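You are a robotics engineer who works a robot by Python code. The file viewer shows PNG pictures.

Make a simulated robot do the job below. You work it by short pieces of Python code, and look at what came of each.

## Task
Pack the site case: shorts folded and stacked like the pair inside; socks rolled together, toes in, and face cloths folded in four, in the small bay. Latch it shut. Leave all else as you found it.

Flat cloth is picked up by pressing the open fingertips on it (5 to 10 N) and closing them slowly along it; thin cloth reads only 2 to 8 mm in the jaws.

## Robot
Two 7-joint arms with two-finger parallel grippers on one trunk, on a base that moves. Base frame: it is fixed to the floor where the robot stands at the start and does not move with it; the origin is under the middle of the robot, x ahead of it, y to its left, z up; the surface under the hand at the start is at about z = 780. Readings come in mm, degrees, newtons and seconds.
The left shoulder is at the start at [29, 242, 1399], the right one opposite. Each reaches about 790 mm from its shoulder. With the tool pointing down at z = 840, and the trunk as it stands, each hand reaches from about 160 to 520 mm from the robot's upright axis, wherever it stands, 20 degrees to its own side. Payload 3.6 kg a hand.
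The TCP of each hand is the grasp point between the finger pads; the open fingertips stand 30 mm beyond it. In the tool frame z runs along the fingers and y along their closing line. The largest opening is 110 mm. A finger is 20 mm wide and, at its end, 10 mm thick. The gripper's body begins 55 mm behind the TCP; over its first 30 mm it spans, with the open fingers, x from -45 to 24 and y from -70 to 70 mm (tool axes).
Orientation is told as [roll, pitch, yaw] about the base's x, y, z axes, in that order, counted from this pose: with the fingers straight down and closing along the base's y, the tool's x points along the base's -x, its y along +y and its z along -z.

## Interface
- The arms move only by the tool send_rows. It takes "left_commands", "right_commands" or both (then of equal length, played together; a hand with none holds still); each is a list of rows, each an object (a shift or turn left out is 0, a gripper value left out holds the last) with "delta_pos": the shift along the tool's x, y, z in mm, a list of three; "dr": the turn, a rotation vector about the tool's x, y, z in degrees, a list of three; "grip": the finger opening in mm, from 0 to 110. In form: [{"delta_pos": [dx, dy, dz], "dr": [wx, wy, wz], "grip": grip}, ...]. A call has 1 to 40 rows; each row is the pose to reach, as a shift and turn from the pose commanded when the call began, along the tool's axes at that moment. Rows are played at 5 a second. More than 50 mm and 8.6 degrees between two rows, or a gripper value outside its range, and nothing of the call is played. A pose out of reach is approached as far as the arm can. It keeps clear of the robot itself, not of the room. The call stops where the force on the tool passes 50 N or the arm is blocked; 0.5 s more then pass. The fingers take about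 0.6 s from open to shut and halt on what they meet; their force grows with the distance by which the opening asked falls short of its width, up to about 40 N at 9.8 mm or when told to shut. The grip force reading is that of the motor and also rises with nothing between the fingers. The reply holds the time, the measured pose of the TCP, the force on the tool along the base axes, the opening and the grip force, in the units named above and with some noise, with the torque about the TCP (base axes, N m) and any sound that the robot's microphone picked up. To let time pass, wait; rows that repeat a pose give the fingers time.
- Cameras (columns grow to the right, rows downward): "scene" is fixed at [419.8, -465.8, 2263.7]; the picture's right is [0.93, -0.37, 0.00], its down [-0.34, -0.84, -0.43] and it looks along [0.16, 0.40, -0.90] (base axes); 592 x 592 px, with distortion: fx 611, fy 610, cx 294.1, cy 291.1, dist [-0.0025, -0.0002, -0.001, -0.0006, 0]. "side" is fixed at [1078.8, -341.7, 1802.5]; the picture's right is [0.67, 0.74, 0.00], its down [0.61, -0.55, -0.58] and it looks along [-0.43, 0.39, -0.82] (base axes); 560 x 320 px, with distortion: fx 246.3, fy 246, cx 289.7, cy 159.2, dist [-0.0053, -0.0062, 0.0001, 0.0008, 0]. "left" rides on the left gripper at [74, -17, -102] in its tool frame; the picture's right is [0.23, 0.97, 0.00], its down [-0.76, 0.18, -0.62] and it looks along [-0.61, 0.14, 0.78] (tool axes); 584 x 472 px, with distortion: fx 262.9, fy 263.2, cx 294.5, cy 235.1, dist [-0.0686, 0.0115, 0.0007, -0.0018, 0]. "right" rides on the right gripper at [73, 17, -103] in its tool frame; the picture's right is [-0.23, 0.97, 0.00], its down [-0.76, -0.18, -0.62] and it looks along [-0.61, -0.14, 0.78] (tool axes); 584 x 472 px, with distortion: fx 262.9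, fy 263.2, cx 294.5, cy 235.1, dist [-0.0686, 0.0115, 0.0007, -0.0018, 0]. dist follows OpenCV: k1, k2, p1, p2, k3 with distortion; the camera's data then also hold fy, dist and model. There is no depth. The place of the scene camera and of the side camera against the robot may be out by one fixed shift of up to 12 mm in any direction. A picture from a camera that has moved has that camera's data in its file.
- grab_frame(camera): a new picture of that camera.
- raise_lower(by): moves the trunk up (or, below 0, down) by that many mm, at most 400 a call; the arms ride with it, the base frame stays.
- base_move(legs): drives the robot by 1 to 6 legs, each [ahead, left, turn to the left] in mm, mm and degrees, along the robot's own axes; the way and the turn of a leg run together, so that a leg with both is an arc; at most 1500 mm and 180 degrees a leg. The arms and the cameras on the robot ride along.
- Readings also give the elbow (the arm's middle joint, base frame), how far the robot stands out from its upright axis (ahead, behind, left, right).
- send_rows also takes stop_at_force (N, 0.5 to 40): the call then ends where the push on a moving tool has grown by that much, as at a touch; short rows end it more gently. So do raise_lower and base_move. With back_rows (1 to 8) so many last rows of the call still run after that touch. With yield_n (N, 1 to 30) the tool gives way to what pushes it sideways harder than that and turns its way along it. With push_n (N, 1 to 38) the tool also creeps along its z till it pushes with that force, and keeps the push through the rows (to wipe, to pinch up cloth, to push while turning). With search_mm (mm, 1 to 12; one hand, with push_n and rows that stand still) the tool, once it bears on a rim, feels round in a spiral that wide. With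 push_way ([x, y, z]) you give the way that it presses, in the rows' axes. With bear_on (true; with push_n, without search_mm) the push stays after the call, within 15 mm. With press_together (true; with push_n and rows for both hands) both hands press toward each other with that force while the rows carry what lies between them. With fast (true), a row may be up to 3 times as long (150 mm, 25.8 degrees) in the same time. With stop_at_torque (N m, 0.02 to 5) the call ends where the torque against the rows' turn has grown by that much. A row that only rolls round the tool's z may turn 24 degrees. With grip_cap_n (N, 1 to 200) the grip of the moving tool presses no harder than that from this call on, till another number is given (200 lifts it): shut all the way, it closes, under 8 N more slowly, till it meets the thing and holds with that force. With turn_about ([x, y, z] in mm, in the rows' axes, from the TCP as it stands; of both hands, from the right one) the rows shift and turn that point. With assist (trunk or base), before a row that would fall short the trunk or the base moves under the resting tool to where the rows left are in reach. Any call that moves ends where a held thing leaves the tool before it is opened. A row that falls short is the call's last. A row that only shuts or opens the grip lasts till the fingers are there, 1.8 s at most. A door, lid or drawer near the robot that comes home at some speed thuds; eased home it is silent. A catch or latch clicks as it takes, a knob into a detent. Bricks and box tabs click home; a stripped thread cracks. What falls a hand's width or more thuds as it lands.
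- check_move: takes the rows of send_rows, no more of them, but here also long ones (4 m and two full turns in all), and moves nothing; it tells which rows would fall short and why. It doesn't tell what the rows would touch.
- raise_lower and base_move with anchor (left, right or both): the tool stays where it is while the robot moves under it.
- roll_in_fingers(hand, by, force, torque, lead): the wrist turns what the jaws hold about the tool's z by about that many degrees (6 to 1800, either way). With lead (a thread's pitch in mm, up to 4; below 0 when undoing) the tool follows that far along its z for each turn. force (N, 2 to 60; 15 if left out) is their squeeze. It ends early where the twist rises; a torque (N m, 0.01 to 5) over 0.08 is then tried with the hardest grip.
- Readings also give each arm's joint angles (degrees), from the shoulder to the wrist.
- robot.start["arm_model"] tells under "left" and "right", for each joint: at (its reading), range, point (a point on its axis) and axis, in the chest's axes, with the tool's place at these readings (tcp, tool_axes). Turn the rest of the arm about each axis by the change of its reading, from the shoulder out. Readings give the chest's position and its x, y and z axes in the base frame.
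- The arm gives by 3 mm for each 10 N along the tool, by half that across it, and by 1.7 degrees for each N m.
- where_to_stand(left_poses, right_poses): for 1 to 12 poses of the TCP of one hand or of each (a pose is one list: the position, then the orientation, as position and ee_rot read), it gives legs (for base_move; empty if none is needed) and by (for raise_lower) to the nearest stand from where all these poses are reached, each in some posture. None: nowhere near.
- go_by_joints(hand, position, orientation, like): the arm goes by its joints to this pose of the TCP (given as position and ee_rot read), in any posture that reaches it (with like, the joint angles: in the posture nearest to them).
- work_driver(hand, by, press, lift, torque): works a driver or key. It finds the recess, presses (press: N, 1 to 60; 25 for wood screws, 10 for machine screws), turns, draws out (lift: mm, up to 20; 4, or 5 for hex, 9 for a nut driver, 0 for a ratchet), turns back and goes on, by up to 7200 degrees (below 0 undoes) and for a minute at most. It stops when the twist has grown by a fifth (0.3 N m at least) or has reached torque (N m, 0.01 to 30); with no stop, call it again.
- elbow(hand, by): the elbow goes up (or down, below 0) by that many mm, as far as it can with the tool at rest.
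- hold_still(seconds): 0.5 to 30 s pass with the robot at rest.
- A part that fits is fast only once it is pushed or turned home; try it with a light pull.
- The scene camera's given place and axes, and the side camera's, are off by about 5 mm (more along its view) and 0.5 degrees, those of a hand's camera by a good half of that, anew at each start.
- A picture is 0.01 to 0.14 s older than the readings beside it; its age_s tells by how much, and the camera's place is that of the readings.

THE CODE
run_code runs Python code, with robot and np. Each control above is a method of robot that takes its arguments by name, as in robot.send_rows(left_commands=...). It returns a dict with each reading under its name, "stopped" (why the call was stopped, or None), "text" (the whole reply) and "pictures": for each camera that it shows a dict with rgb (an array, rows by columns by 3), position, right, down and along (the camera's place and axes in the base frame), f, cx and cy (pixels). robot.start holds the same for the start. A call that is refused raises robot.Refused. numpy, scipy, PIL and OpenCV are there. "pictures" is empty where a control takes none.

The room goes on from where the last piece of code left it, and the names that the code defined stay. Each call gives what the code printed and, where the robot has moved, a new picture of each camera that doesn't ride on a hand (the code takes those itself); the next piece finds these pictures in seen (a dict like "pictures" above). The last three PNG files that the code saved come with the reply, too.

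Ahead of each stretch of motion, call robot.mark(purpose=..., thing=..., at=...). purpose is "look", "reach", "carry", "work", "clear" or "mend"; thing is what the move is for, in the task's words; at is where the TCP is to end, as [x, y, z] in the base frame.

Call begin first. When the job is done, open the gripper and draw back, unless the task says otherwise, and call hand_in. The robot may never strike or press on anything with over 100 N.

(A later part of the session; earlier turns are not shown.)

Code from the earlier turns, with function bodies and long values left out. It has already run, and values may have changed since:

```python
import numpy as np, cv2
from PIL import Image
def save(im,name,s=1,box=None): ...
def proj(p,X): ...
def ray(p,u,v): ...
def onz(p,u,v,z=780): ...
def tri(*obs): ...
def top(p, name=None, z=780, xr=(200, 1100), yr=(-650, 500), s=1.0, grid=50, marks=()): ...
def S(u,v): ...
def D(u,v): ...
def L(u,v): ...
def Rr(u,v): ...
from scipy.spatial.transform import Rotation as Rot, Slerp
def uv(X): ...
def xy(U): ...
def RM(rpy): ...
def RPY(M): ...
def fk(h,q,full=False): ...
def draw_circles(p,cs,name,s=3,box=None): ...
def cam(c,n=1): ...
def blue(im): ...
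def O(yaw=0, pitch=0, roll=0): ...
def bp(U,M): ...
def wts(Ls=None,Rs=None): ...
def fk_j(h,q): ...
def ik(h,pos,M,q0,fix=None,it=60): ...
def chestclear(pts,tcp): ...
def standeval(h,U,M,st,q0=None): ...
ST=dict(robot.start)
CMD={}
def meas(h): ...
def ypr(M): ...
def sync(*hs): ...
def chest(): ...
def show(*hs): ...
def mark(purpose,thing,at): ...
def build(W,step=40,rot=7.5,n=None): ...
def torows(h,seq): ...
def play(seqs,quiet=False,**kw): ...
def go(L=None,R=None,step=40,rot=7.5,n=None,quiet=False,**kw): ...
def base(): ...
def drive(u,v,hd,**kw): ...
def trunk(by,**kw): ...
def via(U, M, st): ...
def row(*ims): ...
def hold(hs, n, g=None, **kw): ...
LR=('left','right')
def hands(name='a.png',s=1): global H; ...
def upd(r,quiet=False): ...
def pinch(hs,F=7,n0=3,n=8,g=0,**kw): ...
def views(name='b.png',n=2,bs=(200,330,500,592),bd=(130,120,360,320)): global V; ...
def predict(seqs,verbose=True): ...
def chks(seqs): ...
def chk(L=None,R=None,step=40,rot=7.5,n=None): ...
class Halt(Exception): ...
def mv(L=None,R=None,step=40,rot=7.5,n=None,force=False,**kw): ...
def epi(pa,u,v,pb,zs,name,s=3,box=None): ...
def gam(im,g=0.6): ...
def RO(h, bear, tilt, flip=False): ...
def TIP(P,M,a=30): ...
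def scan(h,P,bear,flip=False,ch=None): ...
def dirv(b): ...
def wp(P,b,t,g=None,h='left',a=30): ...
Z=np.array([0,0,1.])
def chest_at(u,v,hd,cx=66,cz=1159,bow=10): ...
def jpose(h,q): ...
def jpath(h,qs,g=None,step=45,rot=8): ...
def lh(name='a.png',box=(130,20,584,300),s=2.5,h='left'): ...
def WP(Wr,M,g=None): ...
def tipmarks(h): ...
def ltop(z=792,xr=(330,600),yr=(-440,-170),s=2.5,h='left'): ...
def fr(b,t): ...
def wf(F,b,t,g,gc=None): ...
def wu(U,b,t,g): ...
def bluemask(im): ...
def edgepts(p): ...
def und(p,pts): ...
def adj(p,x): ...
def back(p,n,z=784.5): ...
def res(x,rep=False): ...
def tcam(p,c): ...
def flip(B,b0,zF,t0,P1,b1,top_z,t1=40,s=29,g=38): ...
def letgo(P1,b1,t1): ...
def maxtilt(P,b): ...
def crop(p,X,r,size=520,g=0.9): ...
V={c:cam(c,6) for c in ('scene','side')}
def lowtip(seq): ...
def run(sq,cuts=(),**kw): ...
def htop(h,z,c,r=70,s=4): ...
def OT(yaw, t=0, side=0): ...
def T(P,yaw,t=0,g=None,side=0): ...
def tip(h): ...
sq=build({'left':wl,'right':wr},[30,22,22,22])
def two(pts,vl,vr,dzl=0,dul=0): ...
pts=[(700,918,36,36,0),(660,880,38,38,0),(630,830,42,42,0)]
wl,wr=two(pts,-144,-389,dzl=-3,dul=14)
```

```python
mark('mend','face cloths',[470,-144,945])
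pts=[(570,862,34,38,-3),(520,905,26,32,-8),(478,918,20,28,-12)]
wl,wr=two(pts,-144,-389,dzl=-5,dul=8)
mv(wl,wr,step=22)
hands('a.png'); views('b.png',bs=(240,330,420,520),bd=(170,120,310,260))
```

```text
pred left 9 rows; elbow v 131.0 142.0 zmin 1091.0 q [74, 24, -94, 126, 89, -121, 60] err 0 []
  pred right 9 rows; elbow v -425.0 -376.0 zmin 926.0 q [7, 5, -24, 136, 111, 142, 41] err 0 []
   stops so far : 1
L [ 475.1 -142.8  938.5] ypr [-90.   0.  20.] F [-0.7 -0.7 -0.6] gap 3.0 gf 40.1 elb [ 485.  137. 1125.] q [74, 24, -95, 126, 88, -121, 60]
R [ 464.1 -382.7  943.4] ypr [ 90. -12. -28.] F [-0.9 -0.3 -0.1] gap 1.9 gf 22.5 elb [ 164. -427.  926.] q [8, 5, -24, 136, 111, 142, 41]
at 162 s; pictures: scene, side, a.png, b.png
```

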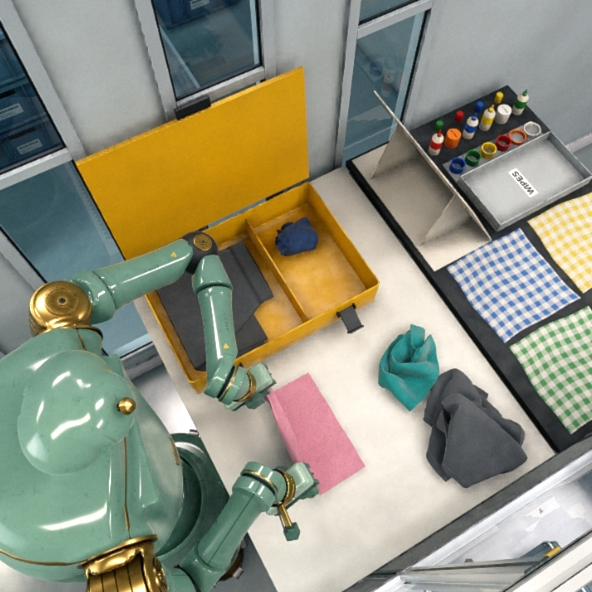

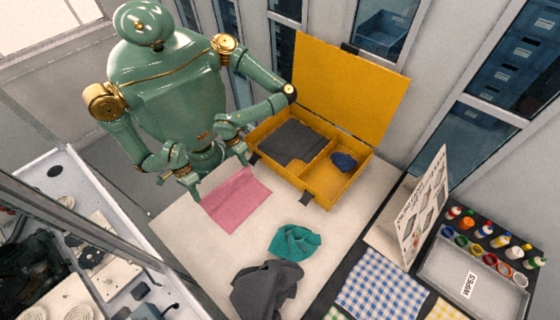

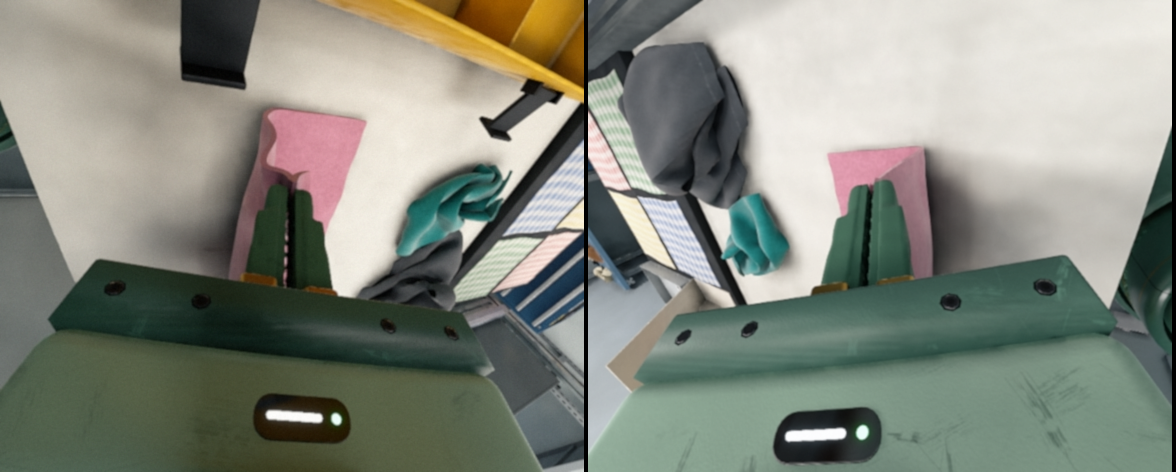

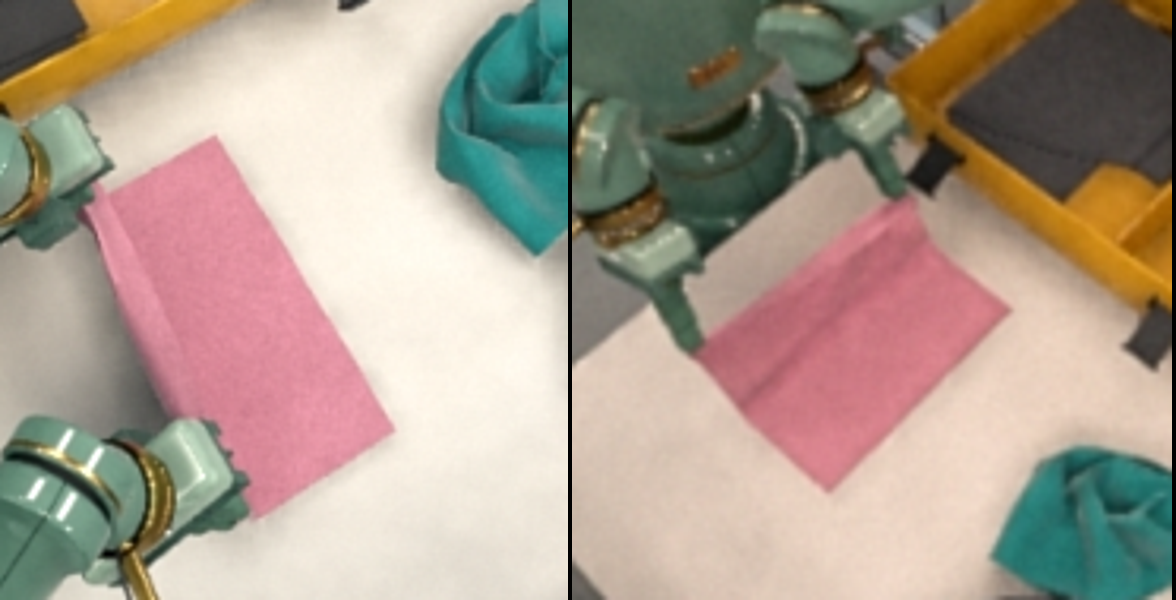

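```python
cl=onz(H['left'],367,121,786); cr=onz(H['right'],240,153,785)
print(cl.round(),cr.round(),onz(V['scene'],308.4,372.7,786).round(),onz(V['scene'],364.5,466.2,786).round())
mark('work','face cloths',[590,-140,830])
wl=[T([515,-143,905],-90,12),T([555,-141,860],-90,4),T([575,-140,822],-90,-4)]
wr=[T([512,-388,910],90,18,side=-10),T([562,-386,865],90,6,side=-6),T([592,-385,825],90,-4,side=-3)]
mv(wl,wr,step=20)
hands('a.png'); views('b.png',bs=(260,340,400,500),bd=(190,140,300,250))
```

```text
[ 615. -127.  786.] [ 628. -390.  785.] [ 620. -128.  786.] [ 621. -392.  786.]
  pred left 9 rows; elbow v 119.0 147.0 zmin 1087.0 q [65, 21, -82, 83, 98, -103, 12] err 0 []
  pred right 9 rows; elbow v -428.0 -377.0 zmin 932.0 q [38, -10, -5, 74, 115, 143, 33] err 1 []
   stops so far : 1
L [ 575.7 -138.7  848.4] ypr [-90.   0.  -4.] F [-0.  -0.9  0. ] gap 3.0 gf 40.2 elb [ 469.  121. 1087.] q [65, 21, -82, 84, 97, -102, 12]
R [ 594.2 -383.4  853.4] ypr [90. -3.  4.] F [-0.1  0.8  0.5] gap 1.9 gf 21.8 elb [ 324. -371.  993.] q [38, -11, -4, 73, 113, 142, 32]
at 164 s; pictures: scene, side, a.png, b.png
```

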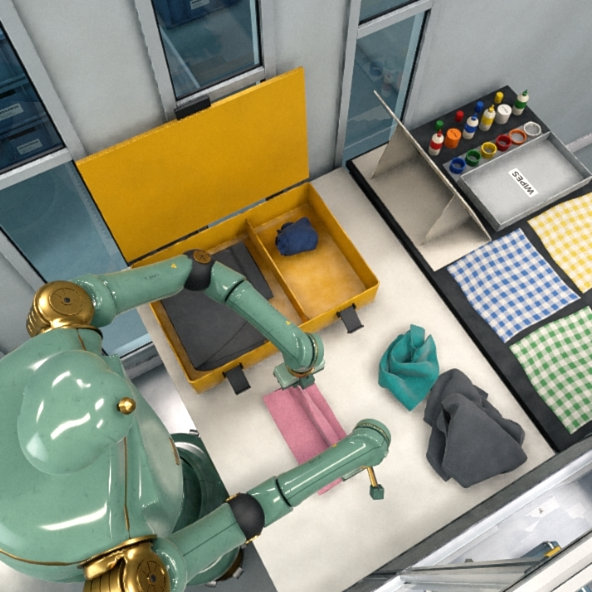

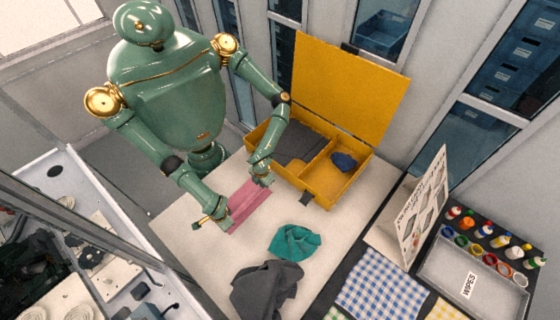

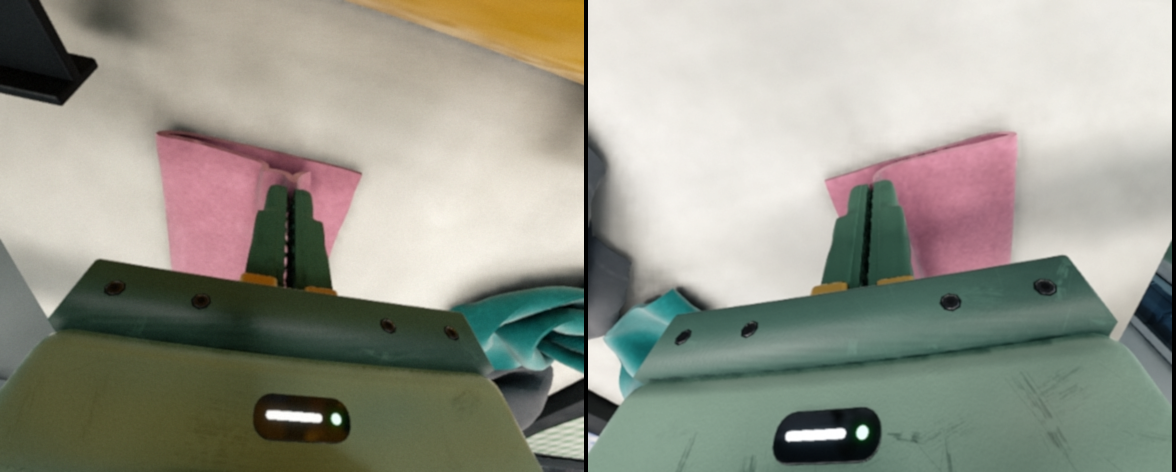

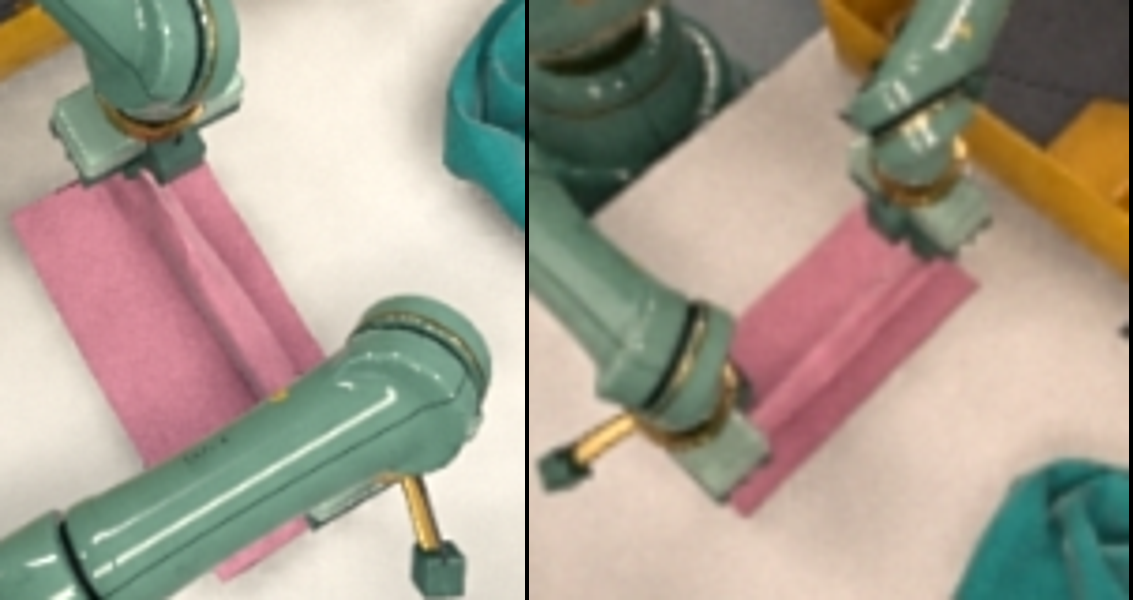

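```python
mv([T([586,-139,795],-90,-6)],[T([605,-384,794],90,-6,side=-3)],step=16)
mark('clear','face cloths',[570,-140,900])
mv([T([588,-139,796],-90,-6,34),T([596,-139,825],-90,-3,40),T([580,-150,875],-90,0,40)],[T([607,-384,796],90,-6,26,side=-3),T([615,-384,825],90,-3,32,side=-3),T([590,-384,870],90,5,34,side=-3)],step=30,n=[2,0,0])
hands('a.png'); views('b.png',bs=(250,350,390,500),bd=(190,150,290,250))
```

```text
pred left 3 rows; elbow v 105.0 116.0 zmin 1077.0 q [64, 18, -81, 75, 97, -99, 5] err 0 []
  pred right 3 rows; elbow v -367.0 -364.0 zmin 996.0 q [41, -13, 1, 61, 119, 129, 40] err 0 []
   stops so far : 1
L [ 588.  -137.8  826.2] ypr [-90.   0.  -6.] F [-1.8  0.  11.9] gap 3.0 gf 39.7 elb [ 467.  107. 1078.] q [64, 18, -81, 75, 97, -99, 5]
R [ 607.6 -381.4  823.6] ypr [90. -3.  6.] F [-0.   1.4  3.6] gap 1.9 gf 22.3 elb [ 339. -363. 1007.] q [42, -13, 2, 61, 118, 129, 41]
  pred left 5 rows; elbow v 104.0 122.0 zmin 1078.0 q [71, 21, -83, 90, 101, -107, 20] err 0 []
  pred right 5 rows; elbow v -371.0 -363.0 zmin 979.0 q [33, -10, -6, 90, 109, 149, 27] err 0 []
   stops so far : 1
L [ 578.7 -148.6  902.5] ypr [-90.  -0.  -0.] F [-0.  -0.2 -0.2] gap 39.5 gf 0.1 elb [ 483.  124. 1114.] q [71, 22, -83, 91, 101, -107, 20]
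R [ 587.8 -382.4  898.1] ypr [90. -3. -4.] F [-0.4 -0.1  0.3] gap 35.0 gf 0.1 elb [ 305. -372.  979.] q [34, -10, -7, 89, 108, 150, 26]
at 168 s; pictures: scene, side, a.png, b.png
```

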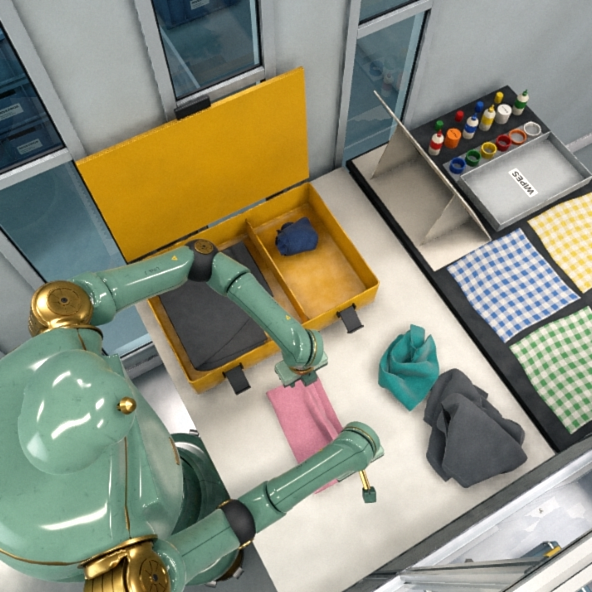

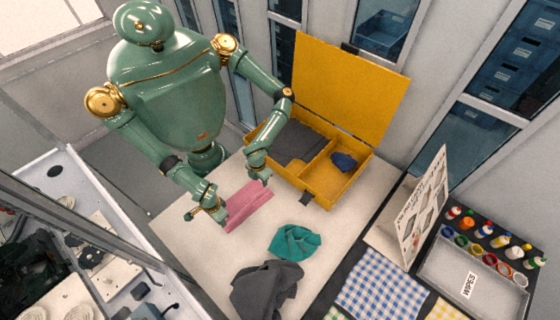

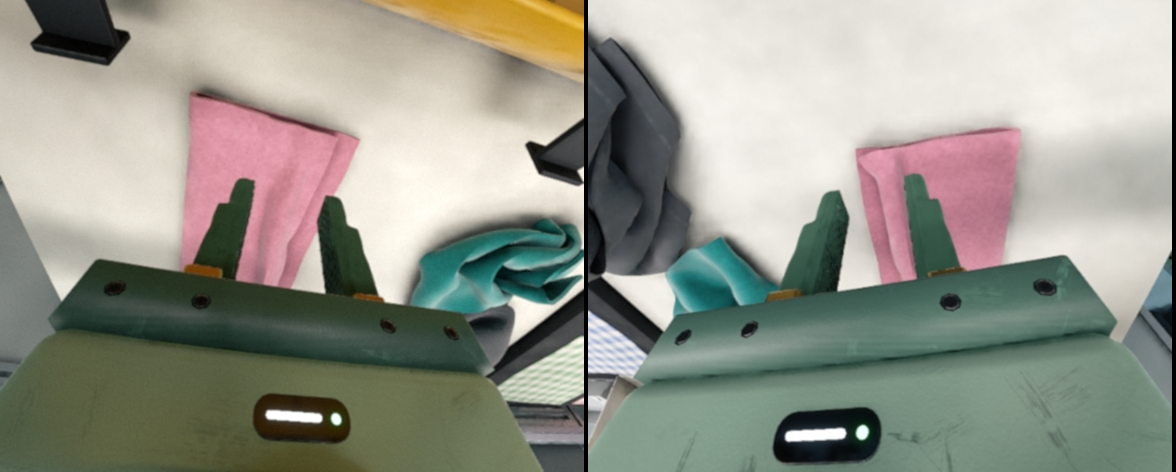

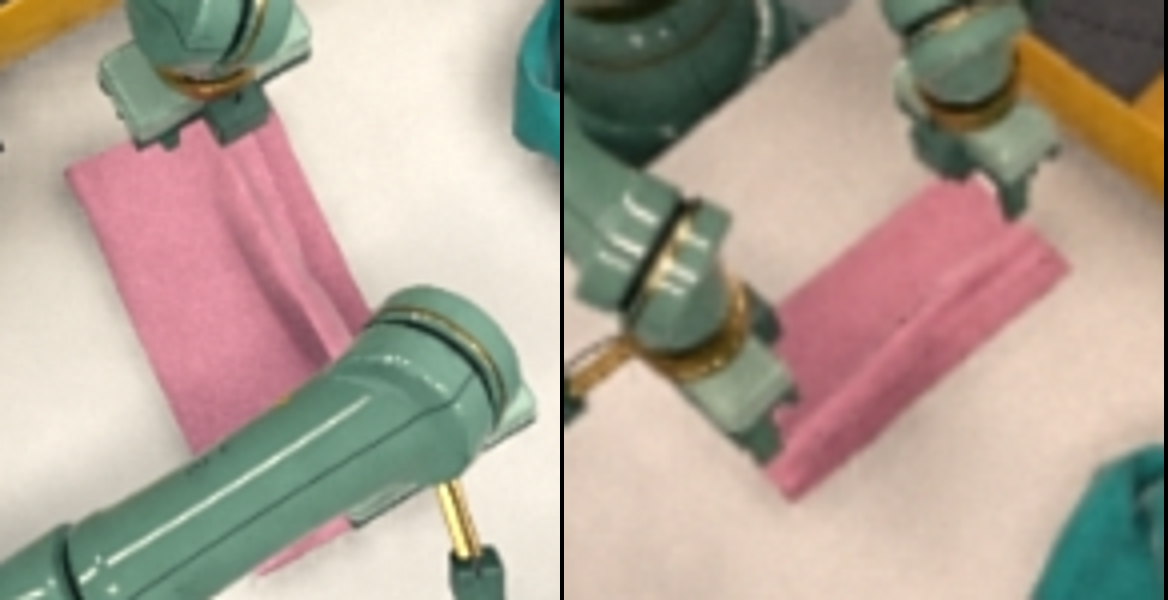

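```python
H={c:cam(c,4) for c in LR}
A=top(H['left'],z=791,xr=(460,660),yr=(-320,-100),s=3); B=top(H['right'],z=790,xr=(460,660),yr=(-420,-200),s=3)
save(row(A,B),'a.png')
save(row(np.array(Image.fromarray(H['left']['rgb']).crop((170,80,380,290)).resize((630,630),Image.BICUBIC)),np.array(Image.fromarray(H['right']['rgb']).crop((240,100,450,310)).resize((630,630),Image.BICUBIC))),'b.png')
```

```text
at 168 s; pictures: a.png, b.png
```

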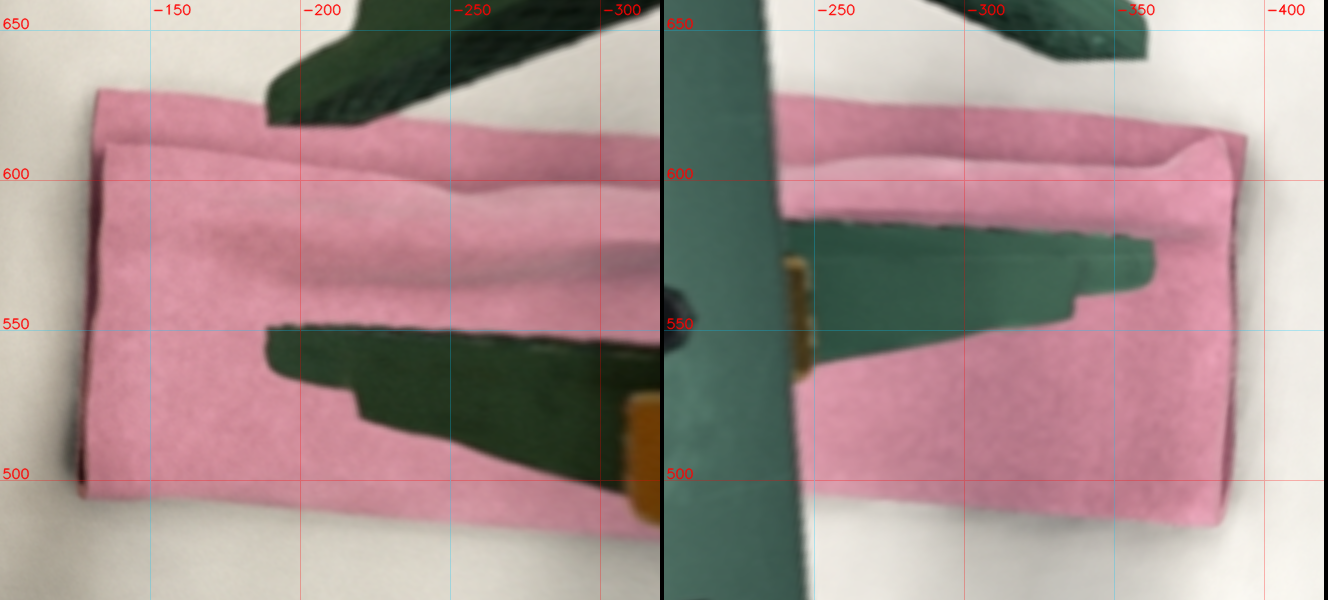

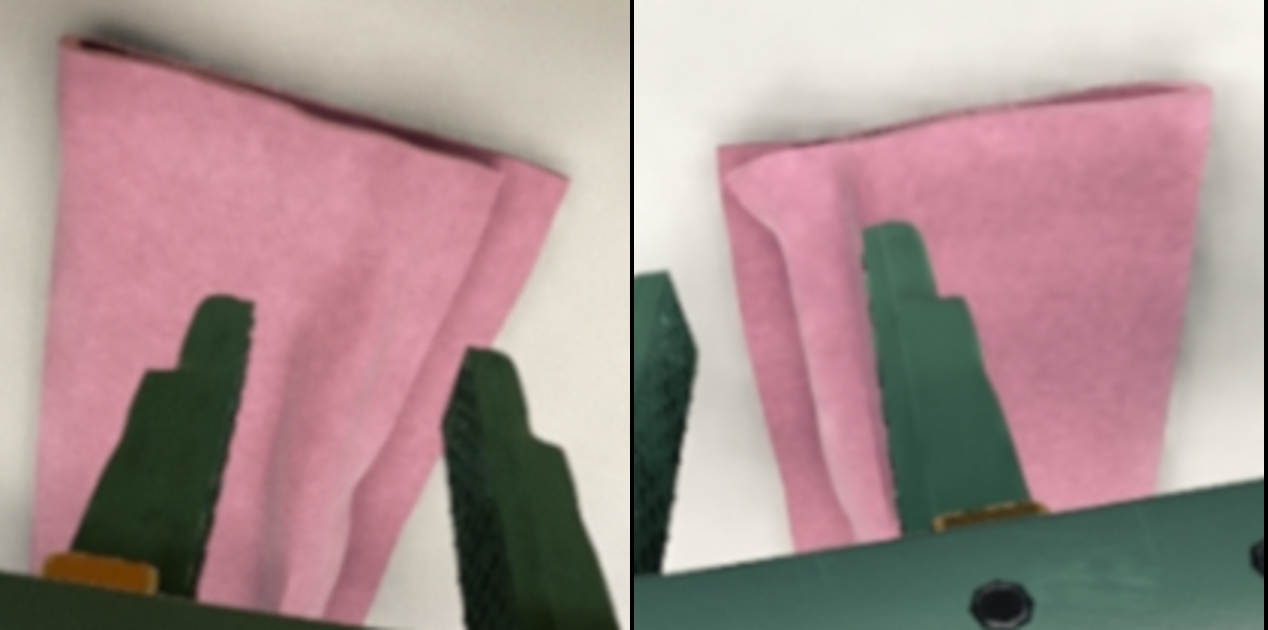

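```python
def RB(yaw,b,t,lean=0):
    ax=np.array([-np.sin(np.radians(b)),np.cos(np.radians(b)),0]); d=dirv(b)
    return Rot.from_rotvec(ax*np.radians(t)).as_matrix()@Rot.from_rotvec(d*np.radians(lean)).as_matrix()@O(yaw)
def EP(F,yaw,b,t,g,gc=None,lean=0):
    # F: inner tip corner of the front finger; b: inward bearing; t>0: wrist leans inward
    M=RB(yaw,b,t,lean); up=-dirv(b)*np.cos(np.radians(t))+Z*np.sin(np.radians(t))
    return (TIP(np.array(F,float)+up*g/2,M),M,g if gc is None else gc)
def edge_wps(E,b,yaw,s=24,c=5,th=5,zt=782,lean=0,hover=30):
    g=s+c; t0=-np.degrees(np.arcsin(th/(g+8))); F=np.array([E[0],E[1],zt+th+3+abs(np.sin(np.radians(lean)))*10])+dirv(b)*s
    return [EP(F+Z*hover,yaw,b,t0,g,lean=lean),EP(F,yaw,b,t0,g,lean=lean)],(F,yaw,b,t0,g,lean)
def edge_close(infos,F=5,n0=4):
    seqs={}
    for h,(F_,yaw,b,t0,g,lean) in infos.items():
        seqs[h]=[EP(F_,yaw,b,t0,g,lean=lean)]*n0+[EP(F_,yaw,b,t0*(1-k),g*(1-k)+3*k,g*(1-k),lean=lean) for k in (0.3,0.6,0.85,1,1)]
    return play(seqs,push_n=F)
w,info=edge_wps((568,-388),88,-2,s=24,c=6,th=5,zt=782)
mark('reach','face cloths',w[-1][0])
mv([([600,-40,960],O(-50),36),([610,0,965],O(-35),36)],w,step=[40,18])
lh('a.png',h='right',s=2)
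mark('work','face cloths',[577,-150,828])
edge_close({'right':info})
lh('b.png',h='right',s=2)
```

```text
pred left 16 rows; elbow v 127.0 243.0 zmin 1120.0 q [79, 46, -83, 101, 111, -106, 62] err 0 []
  pred right 16 rows; elbow v -368.0 -316.0 zmin 979.0 q [31, -22, 18, 81, 114, 127, 117] err 0 []
   stops so far : 1
L [608.3   2.2 961.4] ypr [-35.   0.  -0.] F [-0.  -0.2 -0.4] gap 36.9 gf 0.1 elb [ 452.  246. 1171.] q [79, 46, -82, 102, 111, -106, 62]
R [ 567.9 -382.6  816.8] ypr [-2. -0.  7.] F [-0.3  0.7  2.1] gap 31.9 gf 0.3 elb [ 284. -365.  967.] q [29, -12, 3, 81, 127, 132, 126]
   stops so far : 1
R [ 568.6 -365.6  818.2] ypr [-2. -1. -0.] F [-1.1 -0.8  5.5] gap 6.5 gf 5.9 elb [ 283. -359.  968.] q [29, -12, -4, 80, 122, 132, 132]
at 174 s; pictures: scene, side, a.png, b.png
```

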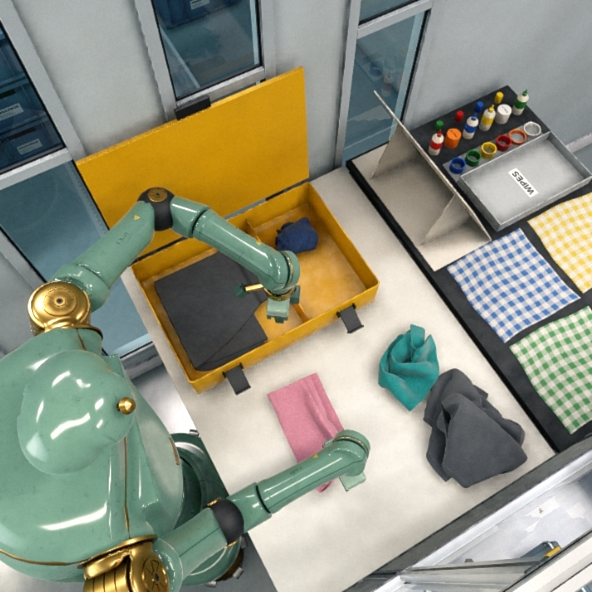

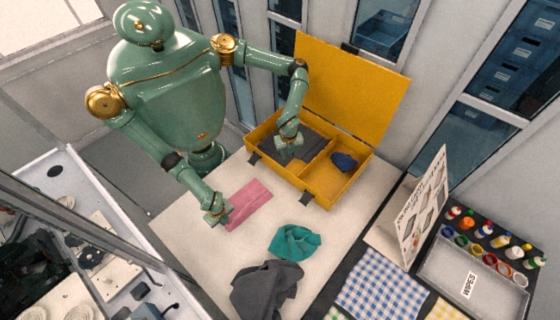

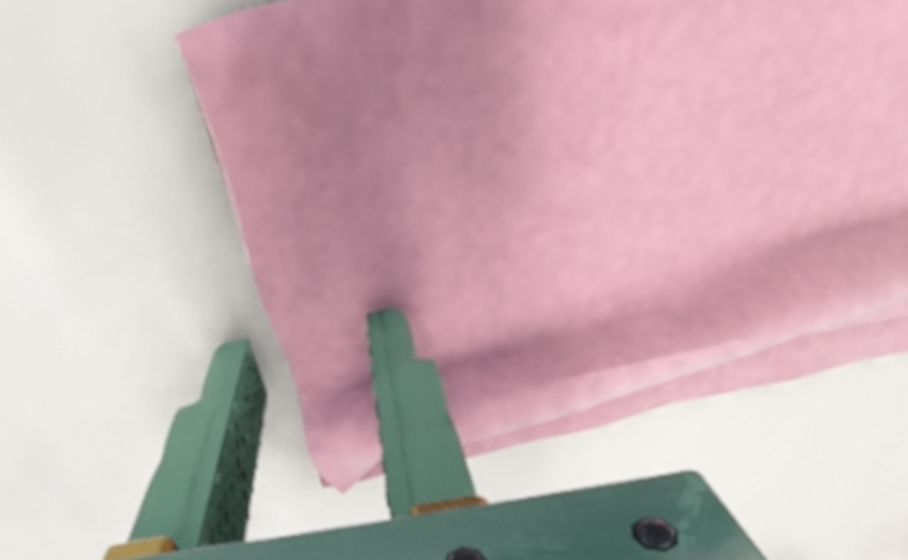

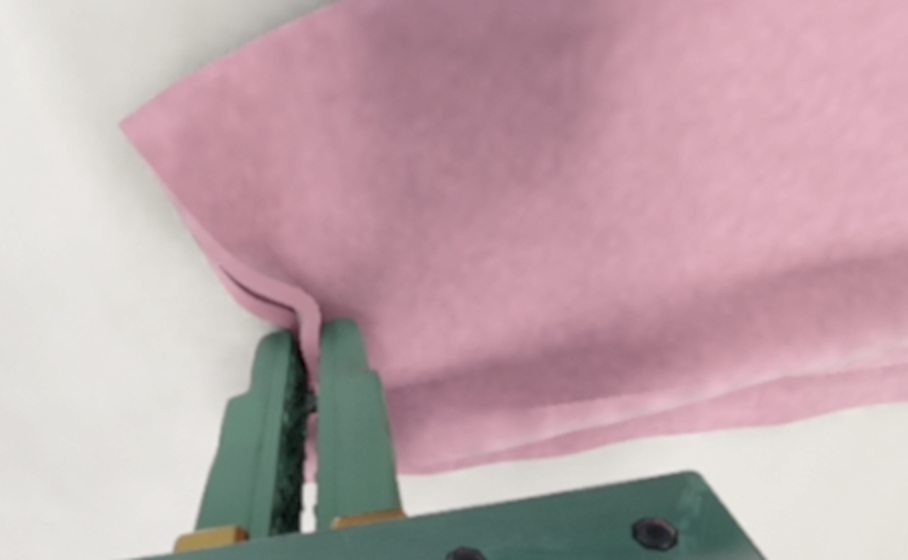

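```python
def TB(P,yaw,b,t,g=None,lean=0): M=RB(yaw,b,t,lean); return (TIP(P,M),M,g)
w=[TB([569,-352,825],-2,88,4,0,lean=6),TB([572,-300,868],-2,88,10,lean=10),TB([575,-225,872],-2,88,15,lean=12),TB([577,-160,838],-2,88,16,lean=12)]
mv(R=w,step=22)
lh('a.png',h='right',s=2,box=(60,0,584,300)); views('b.png',bs=(230,330,370,480),bd=(190,140,290,240))
```

```text
pred right 14 rows; elbow v -377.0 -301.0 zmin 975.0 q [65, -23, -40, 17, 153, 123, 172] err 106 []
  check: right hand would fall short: row 13, 14 (row 13: joint 2, 7 at its end (1 is at the shoulder); short by 8.0 mm and 0.0 degrees; the last pose is in reach with the trunk moved by -150.0 mm; with assist the robot looks for a place from which the rows are in reach)
Traceback (most recent call last):
  File "code73", line 4, in <module>
    mv(R=w,step=22)
    ~~^^^^^^^^^^^^^
  File "code19", line 37, in mv
    if not chks(seqs) and not force: raise Halt('not moved')
                                     ^^^^^^^^^^^^^^^^^^^^^^^
Halt: not moved
at 174 s; pictures: scene, side
```

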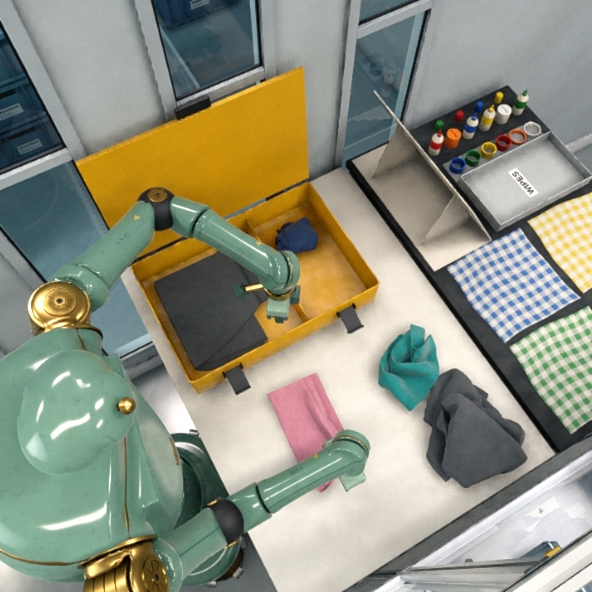

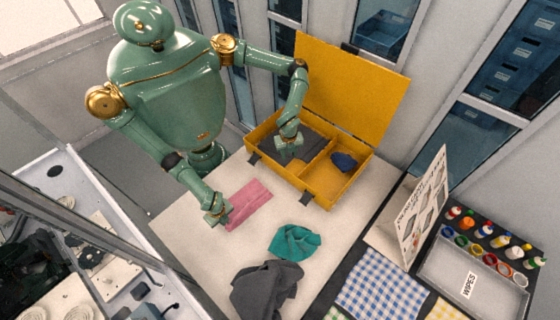

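```python
for t,ln in ((8,0),(0,0),(5,-8),(-5,0)):
    w=[TB([569,-352,825],-2,88,2,0),TB([572,-300,868],-2,88,t/2,lean=ln/2),TB([575,-225,872],-2,88,t,lean=ln),TB([577,-143,822],-2,88,t,lean=ln),TB([577,-153,801],-2,88,t,lean=ln)]
    print(t,ln,chk(R=w,step=22))
```

```text
pred right 17 rows; elbow v -365.0 -295.0 zmin 969.0 q [44, -23, -34, 48, 136, 120, 172] err 39 []
  check: right hand would fall short: row 14, 15, 16, 17 (row 14: the arm would meet the robot's body; short by 20.0 mm and 0.0 degrees; another posture of the arm reaches the last pose; with assist the robot looks for a place from which the rows are in reach)
8 0 False
  pred right 17 rows; elbow v -366.0 -295.0 zmin 969.0 q [40, -22, -32, 56, 141, 119, 172] err 5 []
  check: right hand would fall short: row 14, 15, 16, 17 (row 14: the arm would meet the robot's body; short by 6.0 mm and 0.0 degrees; another posture of the arm reaches the last pose; with assist the robot looks for a place from which the rows are in reach)
0 0 False
  pred right 17 rows; elbow v -364.0 -291.0 zmin 969.0 q [34, -23, -33, 62, 130, 116, 172] err 20 []
  check: right hand would fall short: row 13, 14, 15, 16, 17 (row 13: the arm would meet the robot's body; short by 9.0 mm and 0.0 degrees; another posture of the arm reaches the last pose; with assist the robot looks for a place from which the rows are in reach)
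5 -8 False
  pred right 16 rows; elbow v -365.0 -296.0 zmin 969.0 q [37, -22, -27, 61, 142, 118, 169] err 3 []
  check: right hand would fall short: row 13, 14, 15, 16 (row 13: the arm would meet the robot's body; short by 5.0 mm and 0.0 degrees; another posture of the arm reaches the last pose; with assist the robot looks for a place from which the rows are in reach)
-5 0 False
at 174 s; pictures: scene, side
```

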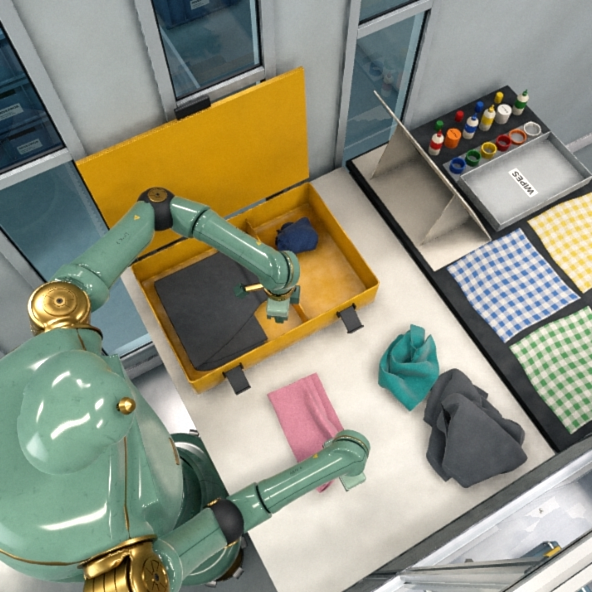

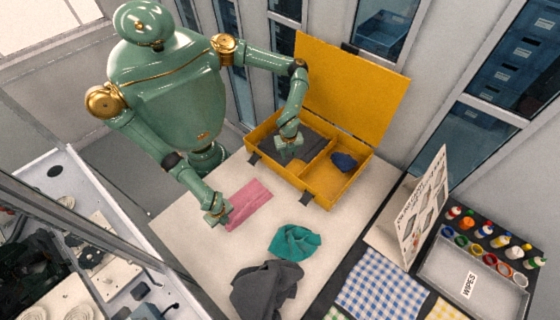

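```python
def swivels(h,js=(-20,-35,-50,-65,-80)):
    c,Rc=chest(); p,M=CMD[h]; q=np.array(ST[h+'_joint angles'],float); out=[]
    for j in js:
        for jj in np.linspace(q[2],j,5):
            q[2]=jj; q,e,pts=ik(h,Rc.T@(p-c),Rc.T@M,q,fix=2)
        out.append((q.copy(),c+Rc@pts[3],e))
    return out
t=12
w=[TB([569,-352,825],-2,88,2,0),TB([572,-300,868],-2,88,t/2),TB([575,-225,872],-2,88,t),TB([577,-143,822],-2,88,t),TB([577,-153,801],-2,88,t)]
q0=ST['right_joint angles']
for q,el,e in swivels('right'):
    print(q.round(),el.round(),round(e)); ST['right_joint angles']=q; predict(build({'right':w},22))
ST['right_joint angles']=q0
```

```text
[ 31.   0. -20.  80. 141. 132. 146.] [ 289. -420.  968.] 0
  pred right 17 rows; elbow v -432.0 -295.0 zmin 972.0 q [46, -23, -35, 43, 134, 120, 172] err 61 []
[ 37.  11. -35.  80. 161. 126. 162.] [ 302. -470.  984.] 0
  pred right 17 rows; elbow v -477.0 -295.0 zmin 990.0 q [46, -23, -35, 43, 134, 120, 172] err 61 []
[ 44.  18. -50.  81. 164. 119. 172.] [ 321. -509. 1012.] 95
  pred right 17 rows; elbow v -485.0 -295.0 zmin 995.0 q [46, -23, -35, 43, 134, 120, 172] err 61 []
[ 55.  22. -65.  82. 164. 116. 172.] [ 347. -529. 1049.] 194
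  pred right 17 rows; elbow v -485.0 -295.0 zmin 995.0 q [46, -23, -35, 43, 134, 120, 172] err 61 []
[ 66.  22. -80.  82. 164. 115. 172.] [ 377. -532. 1092.] 285
  pred right 17 rows; elbow v -485.0 -295.0 zmin 995.0 q [46, -23, -35, 43, 134, 120, 172] err 61 []
at 174 s; pictures: none, as the robot has not moved
```

```python
def whatif(seqs,u=None,v=None,hd=None,cz=None):
    u0,v0,h0=base(); c0,_=chest()
    u=u0 if u is None else u; v=v0 if v is None else v; hd=h0 if hd is None else hd; cz=c0[2] if cz is None else cz
    cxf=lambda z:np.interp(z,[1000,1160,1240,1399],[125,62,37,11]); bw=lambda z:np.interp(z,[1000,1160,1240,1399],[20,10,6,1.4])
    for h,seq in seqs.items():
        q=np.array(ST[h+'_joint angles'],float); p,M=CMD[h]
        for s in np.linspace(0,1,8):
            z=c0[2]+(cz-c0[2])*s; c,Rc=chest_at(u0+(u-u0)*s,v0+(v-v0)*s,h0+(hd-h0)*s,cxf(z),z,bw(z)); q,e,pts=ik(h,Rc.T@(p-c),Rc.T@M,q)
        E=[c+Rc@pts[3]];worst=e;cc=1e3
        for p,M,g in seq:
            q,e,pts=ik(h,Rc.T@(p-c),Rc.T@M,q,it=25); E.append(c+Rc@pts[3]); worst=max(worst,e); cc=min(cc,chestclear(pts,None))
        E=np.array(E); print('  whatif',h,(u,v,hd,cz),'elbow v',E[:,1].min().round(),E[:,1].max().round(),'zmin',E[:,2].min().round(),'chest',round(cc),'q',q.round().astype(int).tolist(),'err',round(worst))
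sq=build({'right':w},22)
whatif(sq); whatif(sq,cz=1160); whatif(sq,hd=5); whatif(sq,hd=2,cz=1160); whatif(sq,v=-110); whatif(sq,v=-120,hd=-2,cz=1170)
```

```text
whatif right (np.float64(108.60242603102463), np.float64(-158.406859258606), np.float64(-8.100000000000001), np.float64(1239.5)) elbow v -365.0 -296.0 zmin 968.0 chest 3 q [46, -23, -35, 43, 134, 120, 172] err 62
  whatif right (np.float64(108.60242603102463), np.float64(-158.406859258606), np.float64(-8.100000000000001), 1160) elbow v -510.0 -323.0 zmin 899.0 chest 42 q [58, -17, -58, 65, 144, 149, 172] err 0
  whatif right (np.float64(108.60242603102463), np.float64(-158.406859258606), 5, np.float64(1239.5)) elbow v -463.0 -303.0 zmin 942.0 chest 33 q [40, -10, -38, 66, 132, 138, 172] err 4
  whatif right (np.float64(108.60242603102463), np.float64(-158.406859258606), 2, 1160) elbow v -532.0 -347.0 zmin 897.0 chest 76 q [57, -2, -58, 80, 143, 161, 172] err 41
  whatif right (np.float64(108.60242603102463), -110, np.float64(-8.100000000000001), np.float64(1239.5)) elbow v -356.0 -248.0 zmin 966.0 chest 0 q [40, -22, -31, 55, 126, 127, 165] err 19
  whatif right (np.float64(108.60242603102463), -120, -2, 1170) elbow v -501.0 -336.0 zmin 899.0 chest 76 q [56, -1, -58, 79, 146, 155, 172] err 8
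at 174 s; pictures: none, as the robot has not moved
```

```python
mv(R=[TB([569,-352,825],-2,88,2,0)],step=22)
trunk(-80,anchor='both')
for t in (12,6,0):
    w=[TB([572,-300,868],-1,88,t/2),TB([575,-225,872],0,88,t),TB([577,-160,840],2,88,t)]
    if chk(R=w+[TB([577,-143,822],2,88,t),TB([577,-153,801],2,88,t)],step=22): break
print(t)
mv(R=w,step=22)
lh('a.png',h='right',s=2,box=(60,0,584,300)); views('b.png',bs=(230,330,370,480),bd=(190,140,290,240))
```

```text
pred right 2 rows; elbow v -364.0 -361.0 zmin 969.0 q [30, -11, -10, 85, 115, 144, 128] err 0 []
   stops so far : 1
R [ 568.9 -349.8  852.6] ypr [-2.  0. -2.] F [-0.4  0.2  0.1] gap 6.1 gf 5.2 elb [ 288. -359.  970.] q [30, -12, -9, 85, 115, 143, 128]
   stops so far : 1
chest [ 170. -166. 1161.] bow 9.9 [-273.0, 491.0]
L [608.2   2.  961.7] ypr [-35.  -0.  -0.] F [-0.1 -0.3 -0.4] gap 36.9 gf 0.0 elb [ 473.  258. 1135.] q [93, 50, -82, 110, 125, -115, 71]
R [ 568.9 -350.2  853.7] ypr [-2.  0. -2.] F [-0.4  0.1  0. ] gap 6.1 gf 4.6 elb [ 352. -502.  933.] q [49, 16, -41, 99, 144, 164, 147]
  pred right 16 rows; elbow v -507.0 -328.0 zmin 951.0 q [60, -16, -61, 65, 150, 147, 172] err 0 []
  check: right hand would fall short: row 14, 15 (row 14: the arm would meet the other arm; short by 13.0 mm and 0.0 degrees; another posture of the arm reaches the last pose; with assist the robot looks for a place from which the rows are in reach)
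  pred right 16 rows; elbow v -507.0 -336.0 zmin 949.0 q [55, -14, -54, 70, 147, 146, 169] err 0 []
6
  pred right 12 rows; elbow v -507.0 -359.0 zmin 949.0 q [61, -11, -57, 75, 150, 155, 167] err 0 []
   stops so far : 1
R [ 577.4 -156.9  868.5] ypr [ 2. -1. -6.] F [-0.2 -0.2  0. ] gap 6.1 gf 5.1 elb [ 402. -351.  972.] q [59, -13, -54, 75, 140, 160, 160]
at 182 s; pictures: scene, side, a.png, b.png
```

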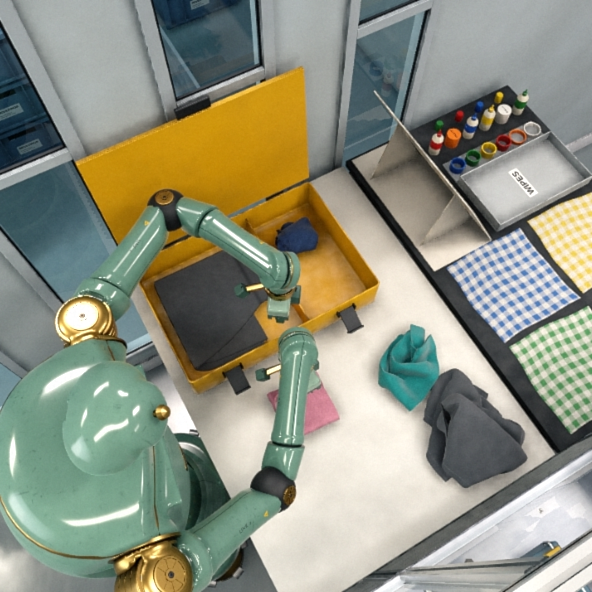

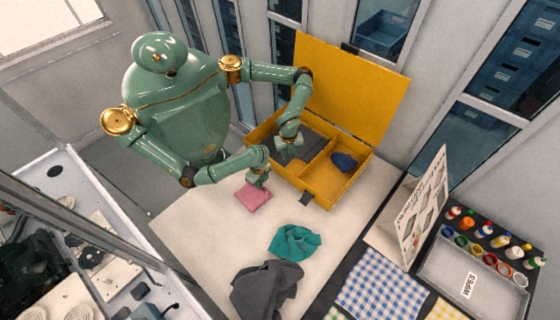

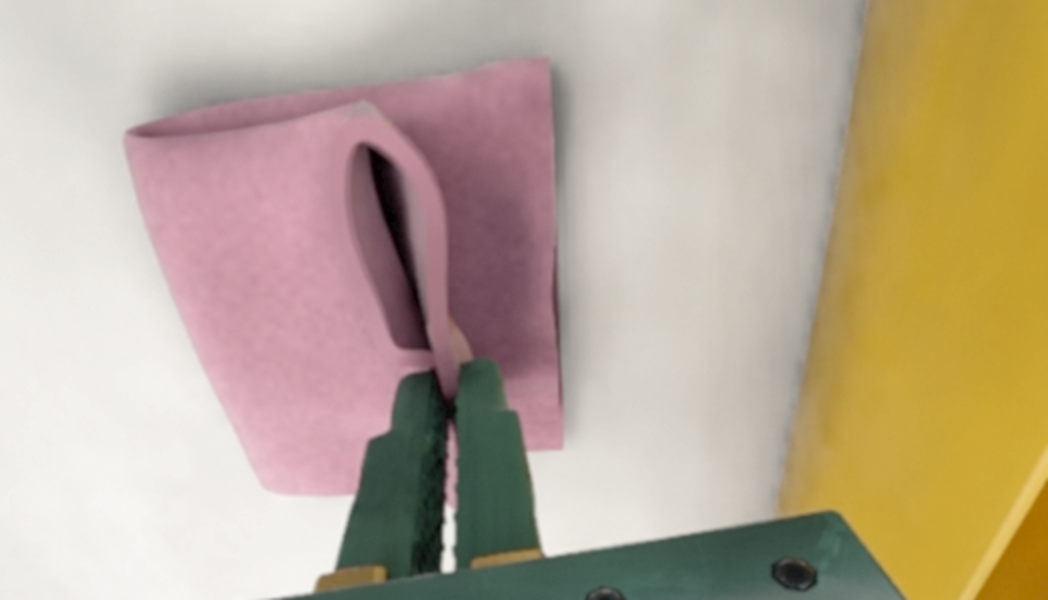

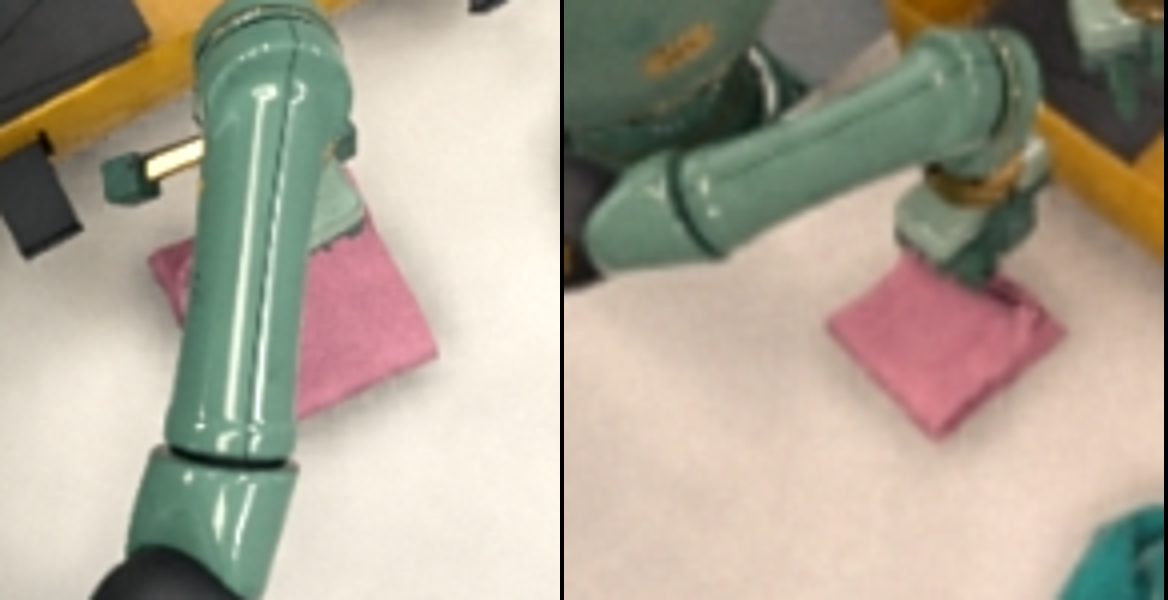

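```python
print(onz(H['right'],124,67,794).round(),onz(H['right'],334,29,788).round(),onz(H['right'],341,224,786).round())
mv(R=[TB([577,-150,818],2,88,6),TB([577,-151,803],2,88,6)],step=14)
lh('a.png',h='right',s=2,box=(60,0,584,300))
mark('clear','face cloths',[600,-300,900])
mv(R=[TB([577,-146,805],2,88,6,26),TB([577,-140,830],2,88,4,34),TB([590,-200,868],2,88,-4,40)],step=30,n=[2,0,0])
lh('b.png',h='right',s=2,box=(60,0,584,300))
```

```text
[ 494. -255.  794.] [ 502. -126.  788.] [ 638. -135.  786.]
  pred right 4 rows; elbow v -340.0 -329.0 zmin 954.0 q [53, -17, -50, 70, 138, 150, 163] err 0 []
   stops so far : 1
R [ 577.6 -148.   832.5] ypr [ 2. -0. -6.] F [-0.2  0.3  1.5] gap 6.1 gf 4.1 elb [ 379. -328.  953.] q [52, -17, -49, 70, 137, 150, 162]
  pred right 6 rows; elbow v -395.0 -323.0 zmin 954.0 q [57, -5, -45, 86, 145, 162, 155] err 0 []
   stops so far : 1
R [ 589.5 -201.9  896.9] ypr [2. 0. 4.] F [ 0.2 -0.1  0.2] gap 41.0 gf 0.0 elb [ 400. -396.  961.] q [57, -5, -45, 86, 145, 162, 155]
at 185 s; pictures: scene, side, a.png, b.png
```

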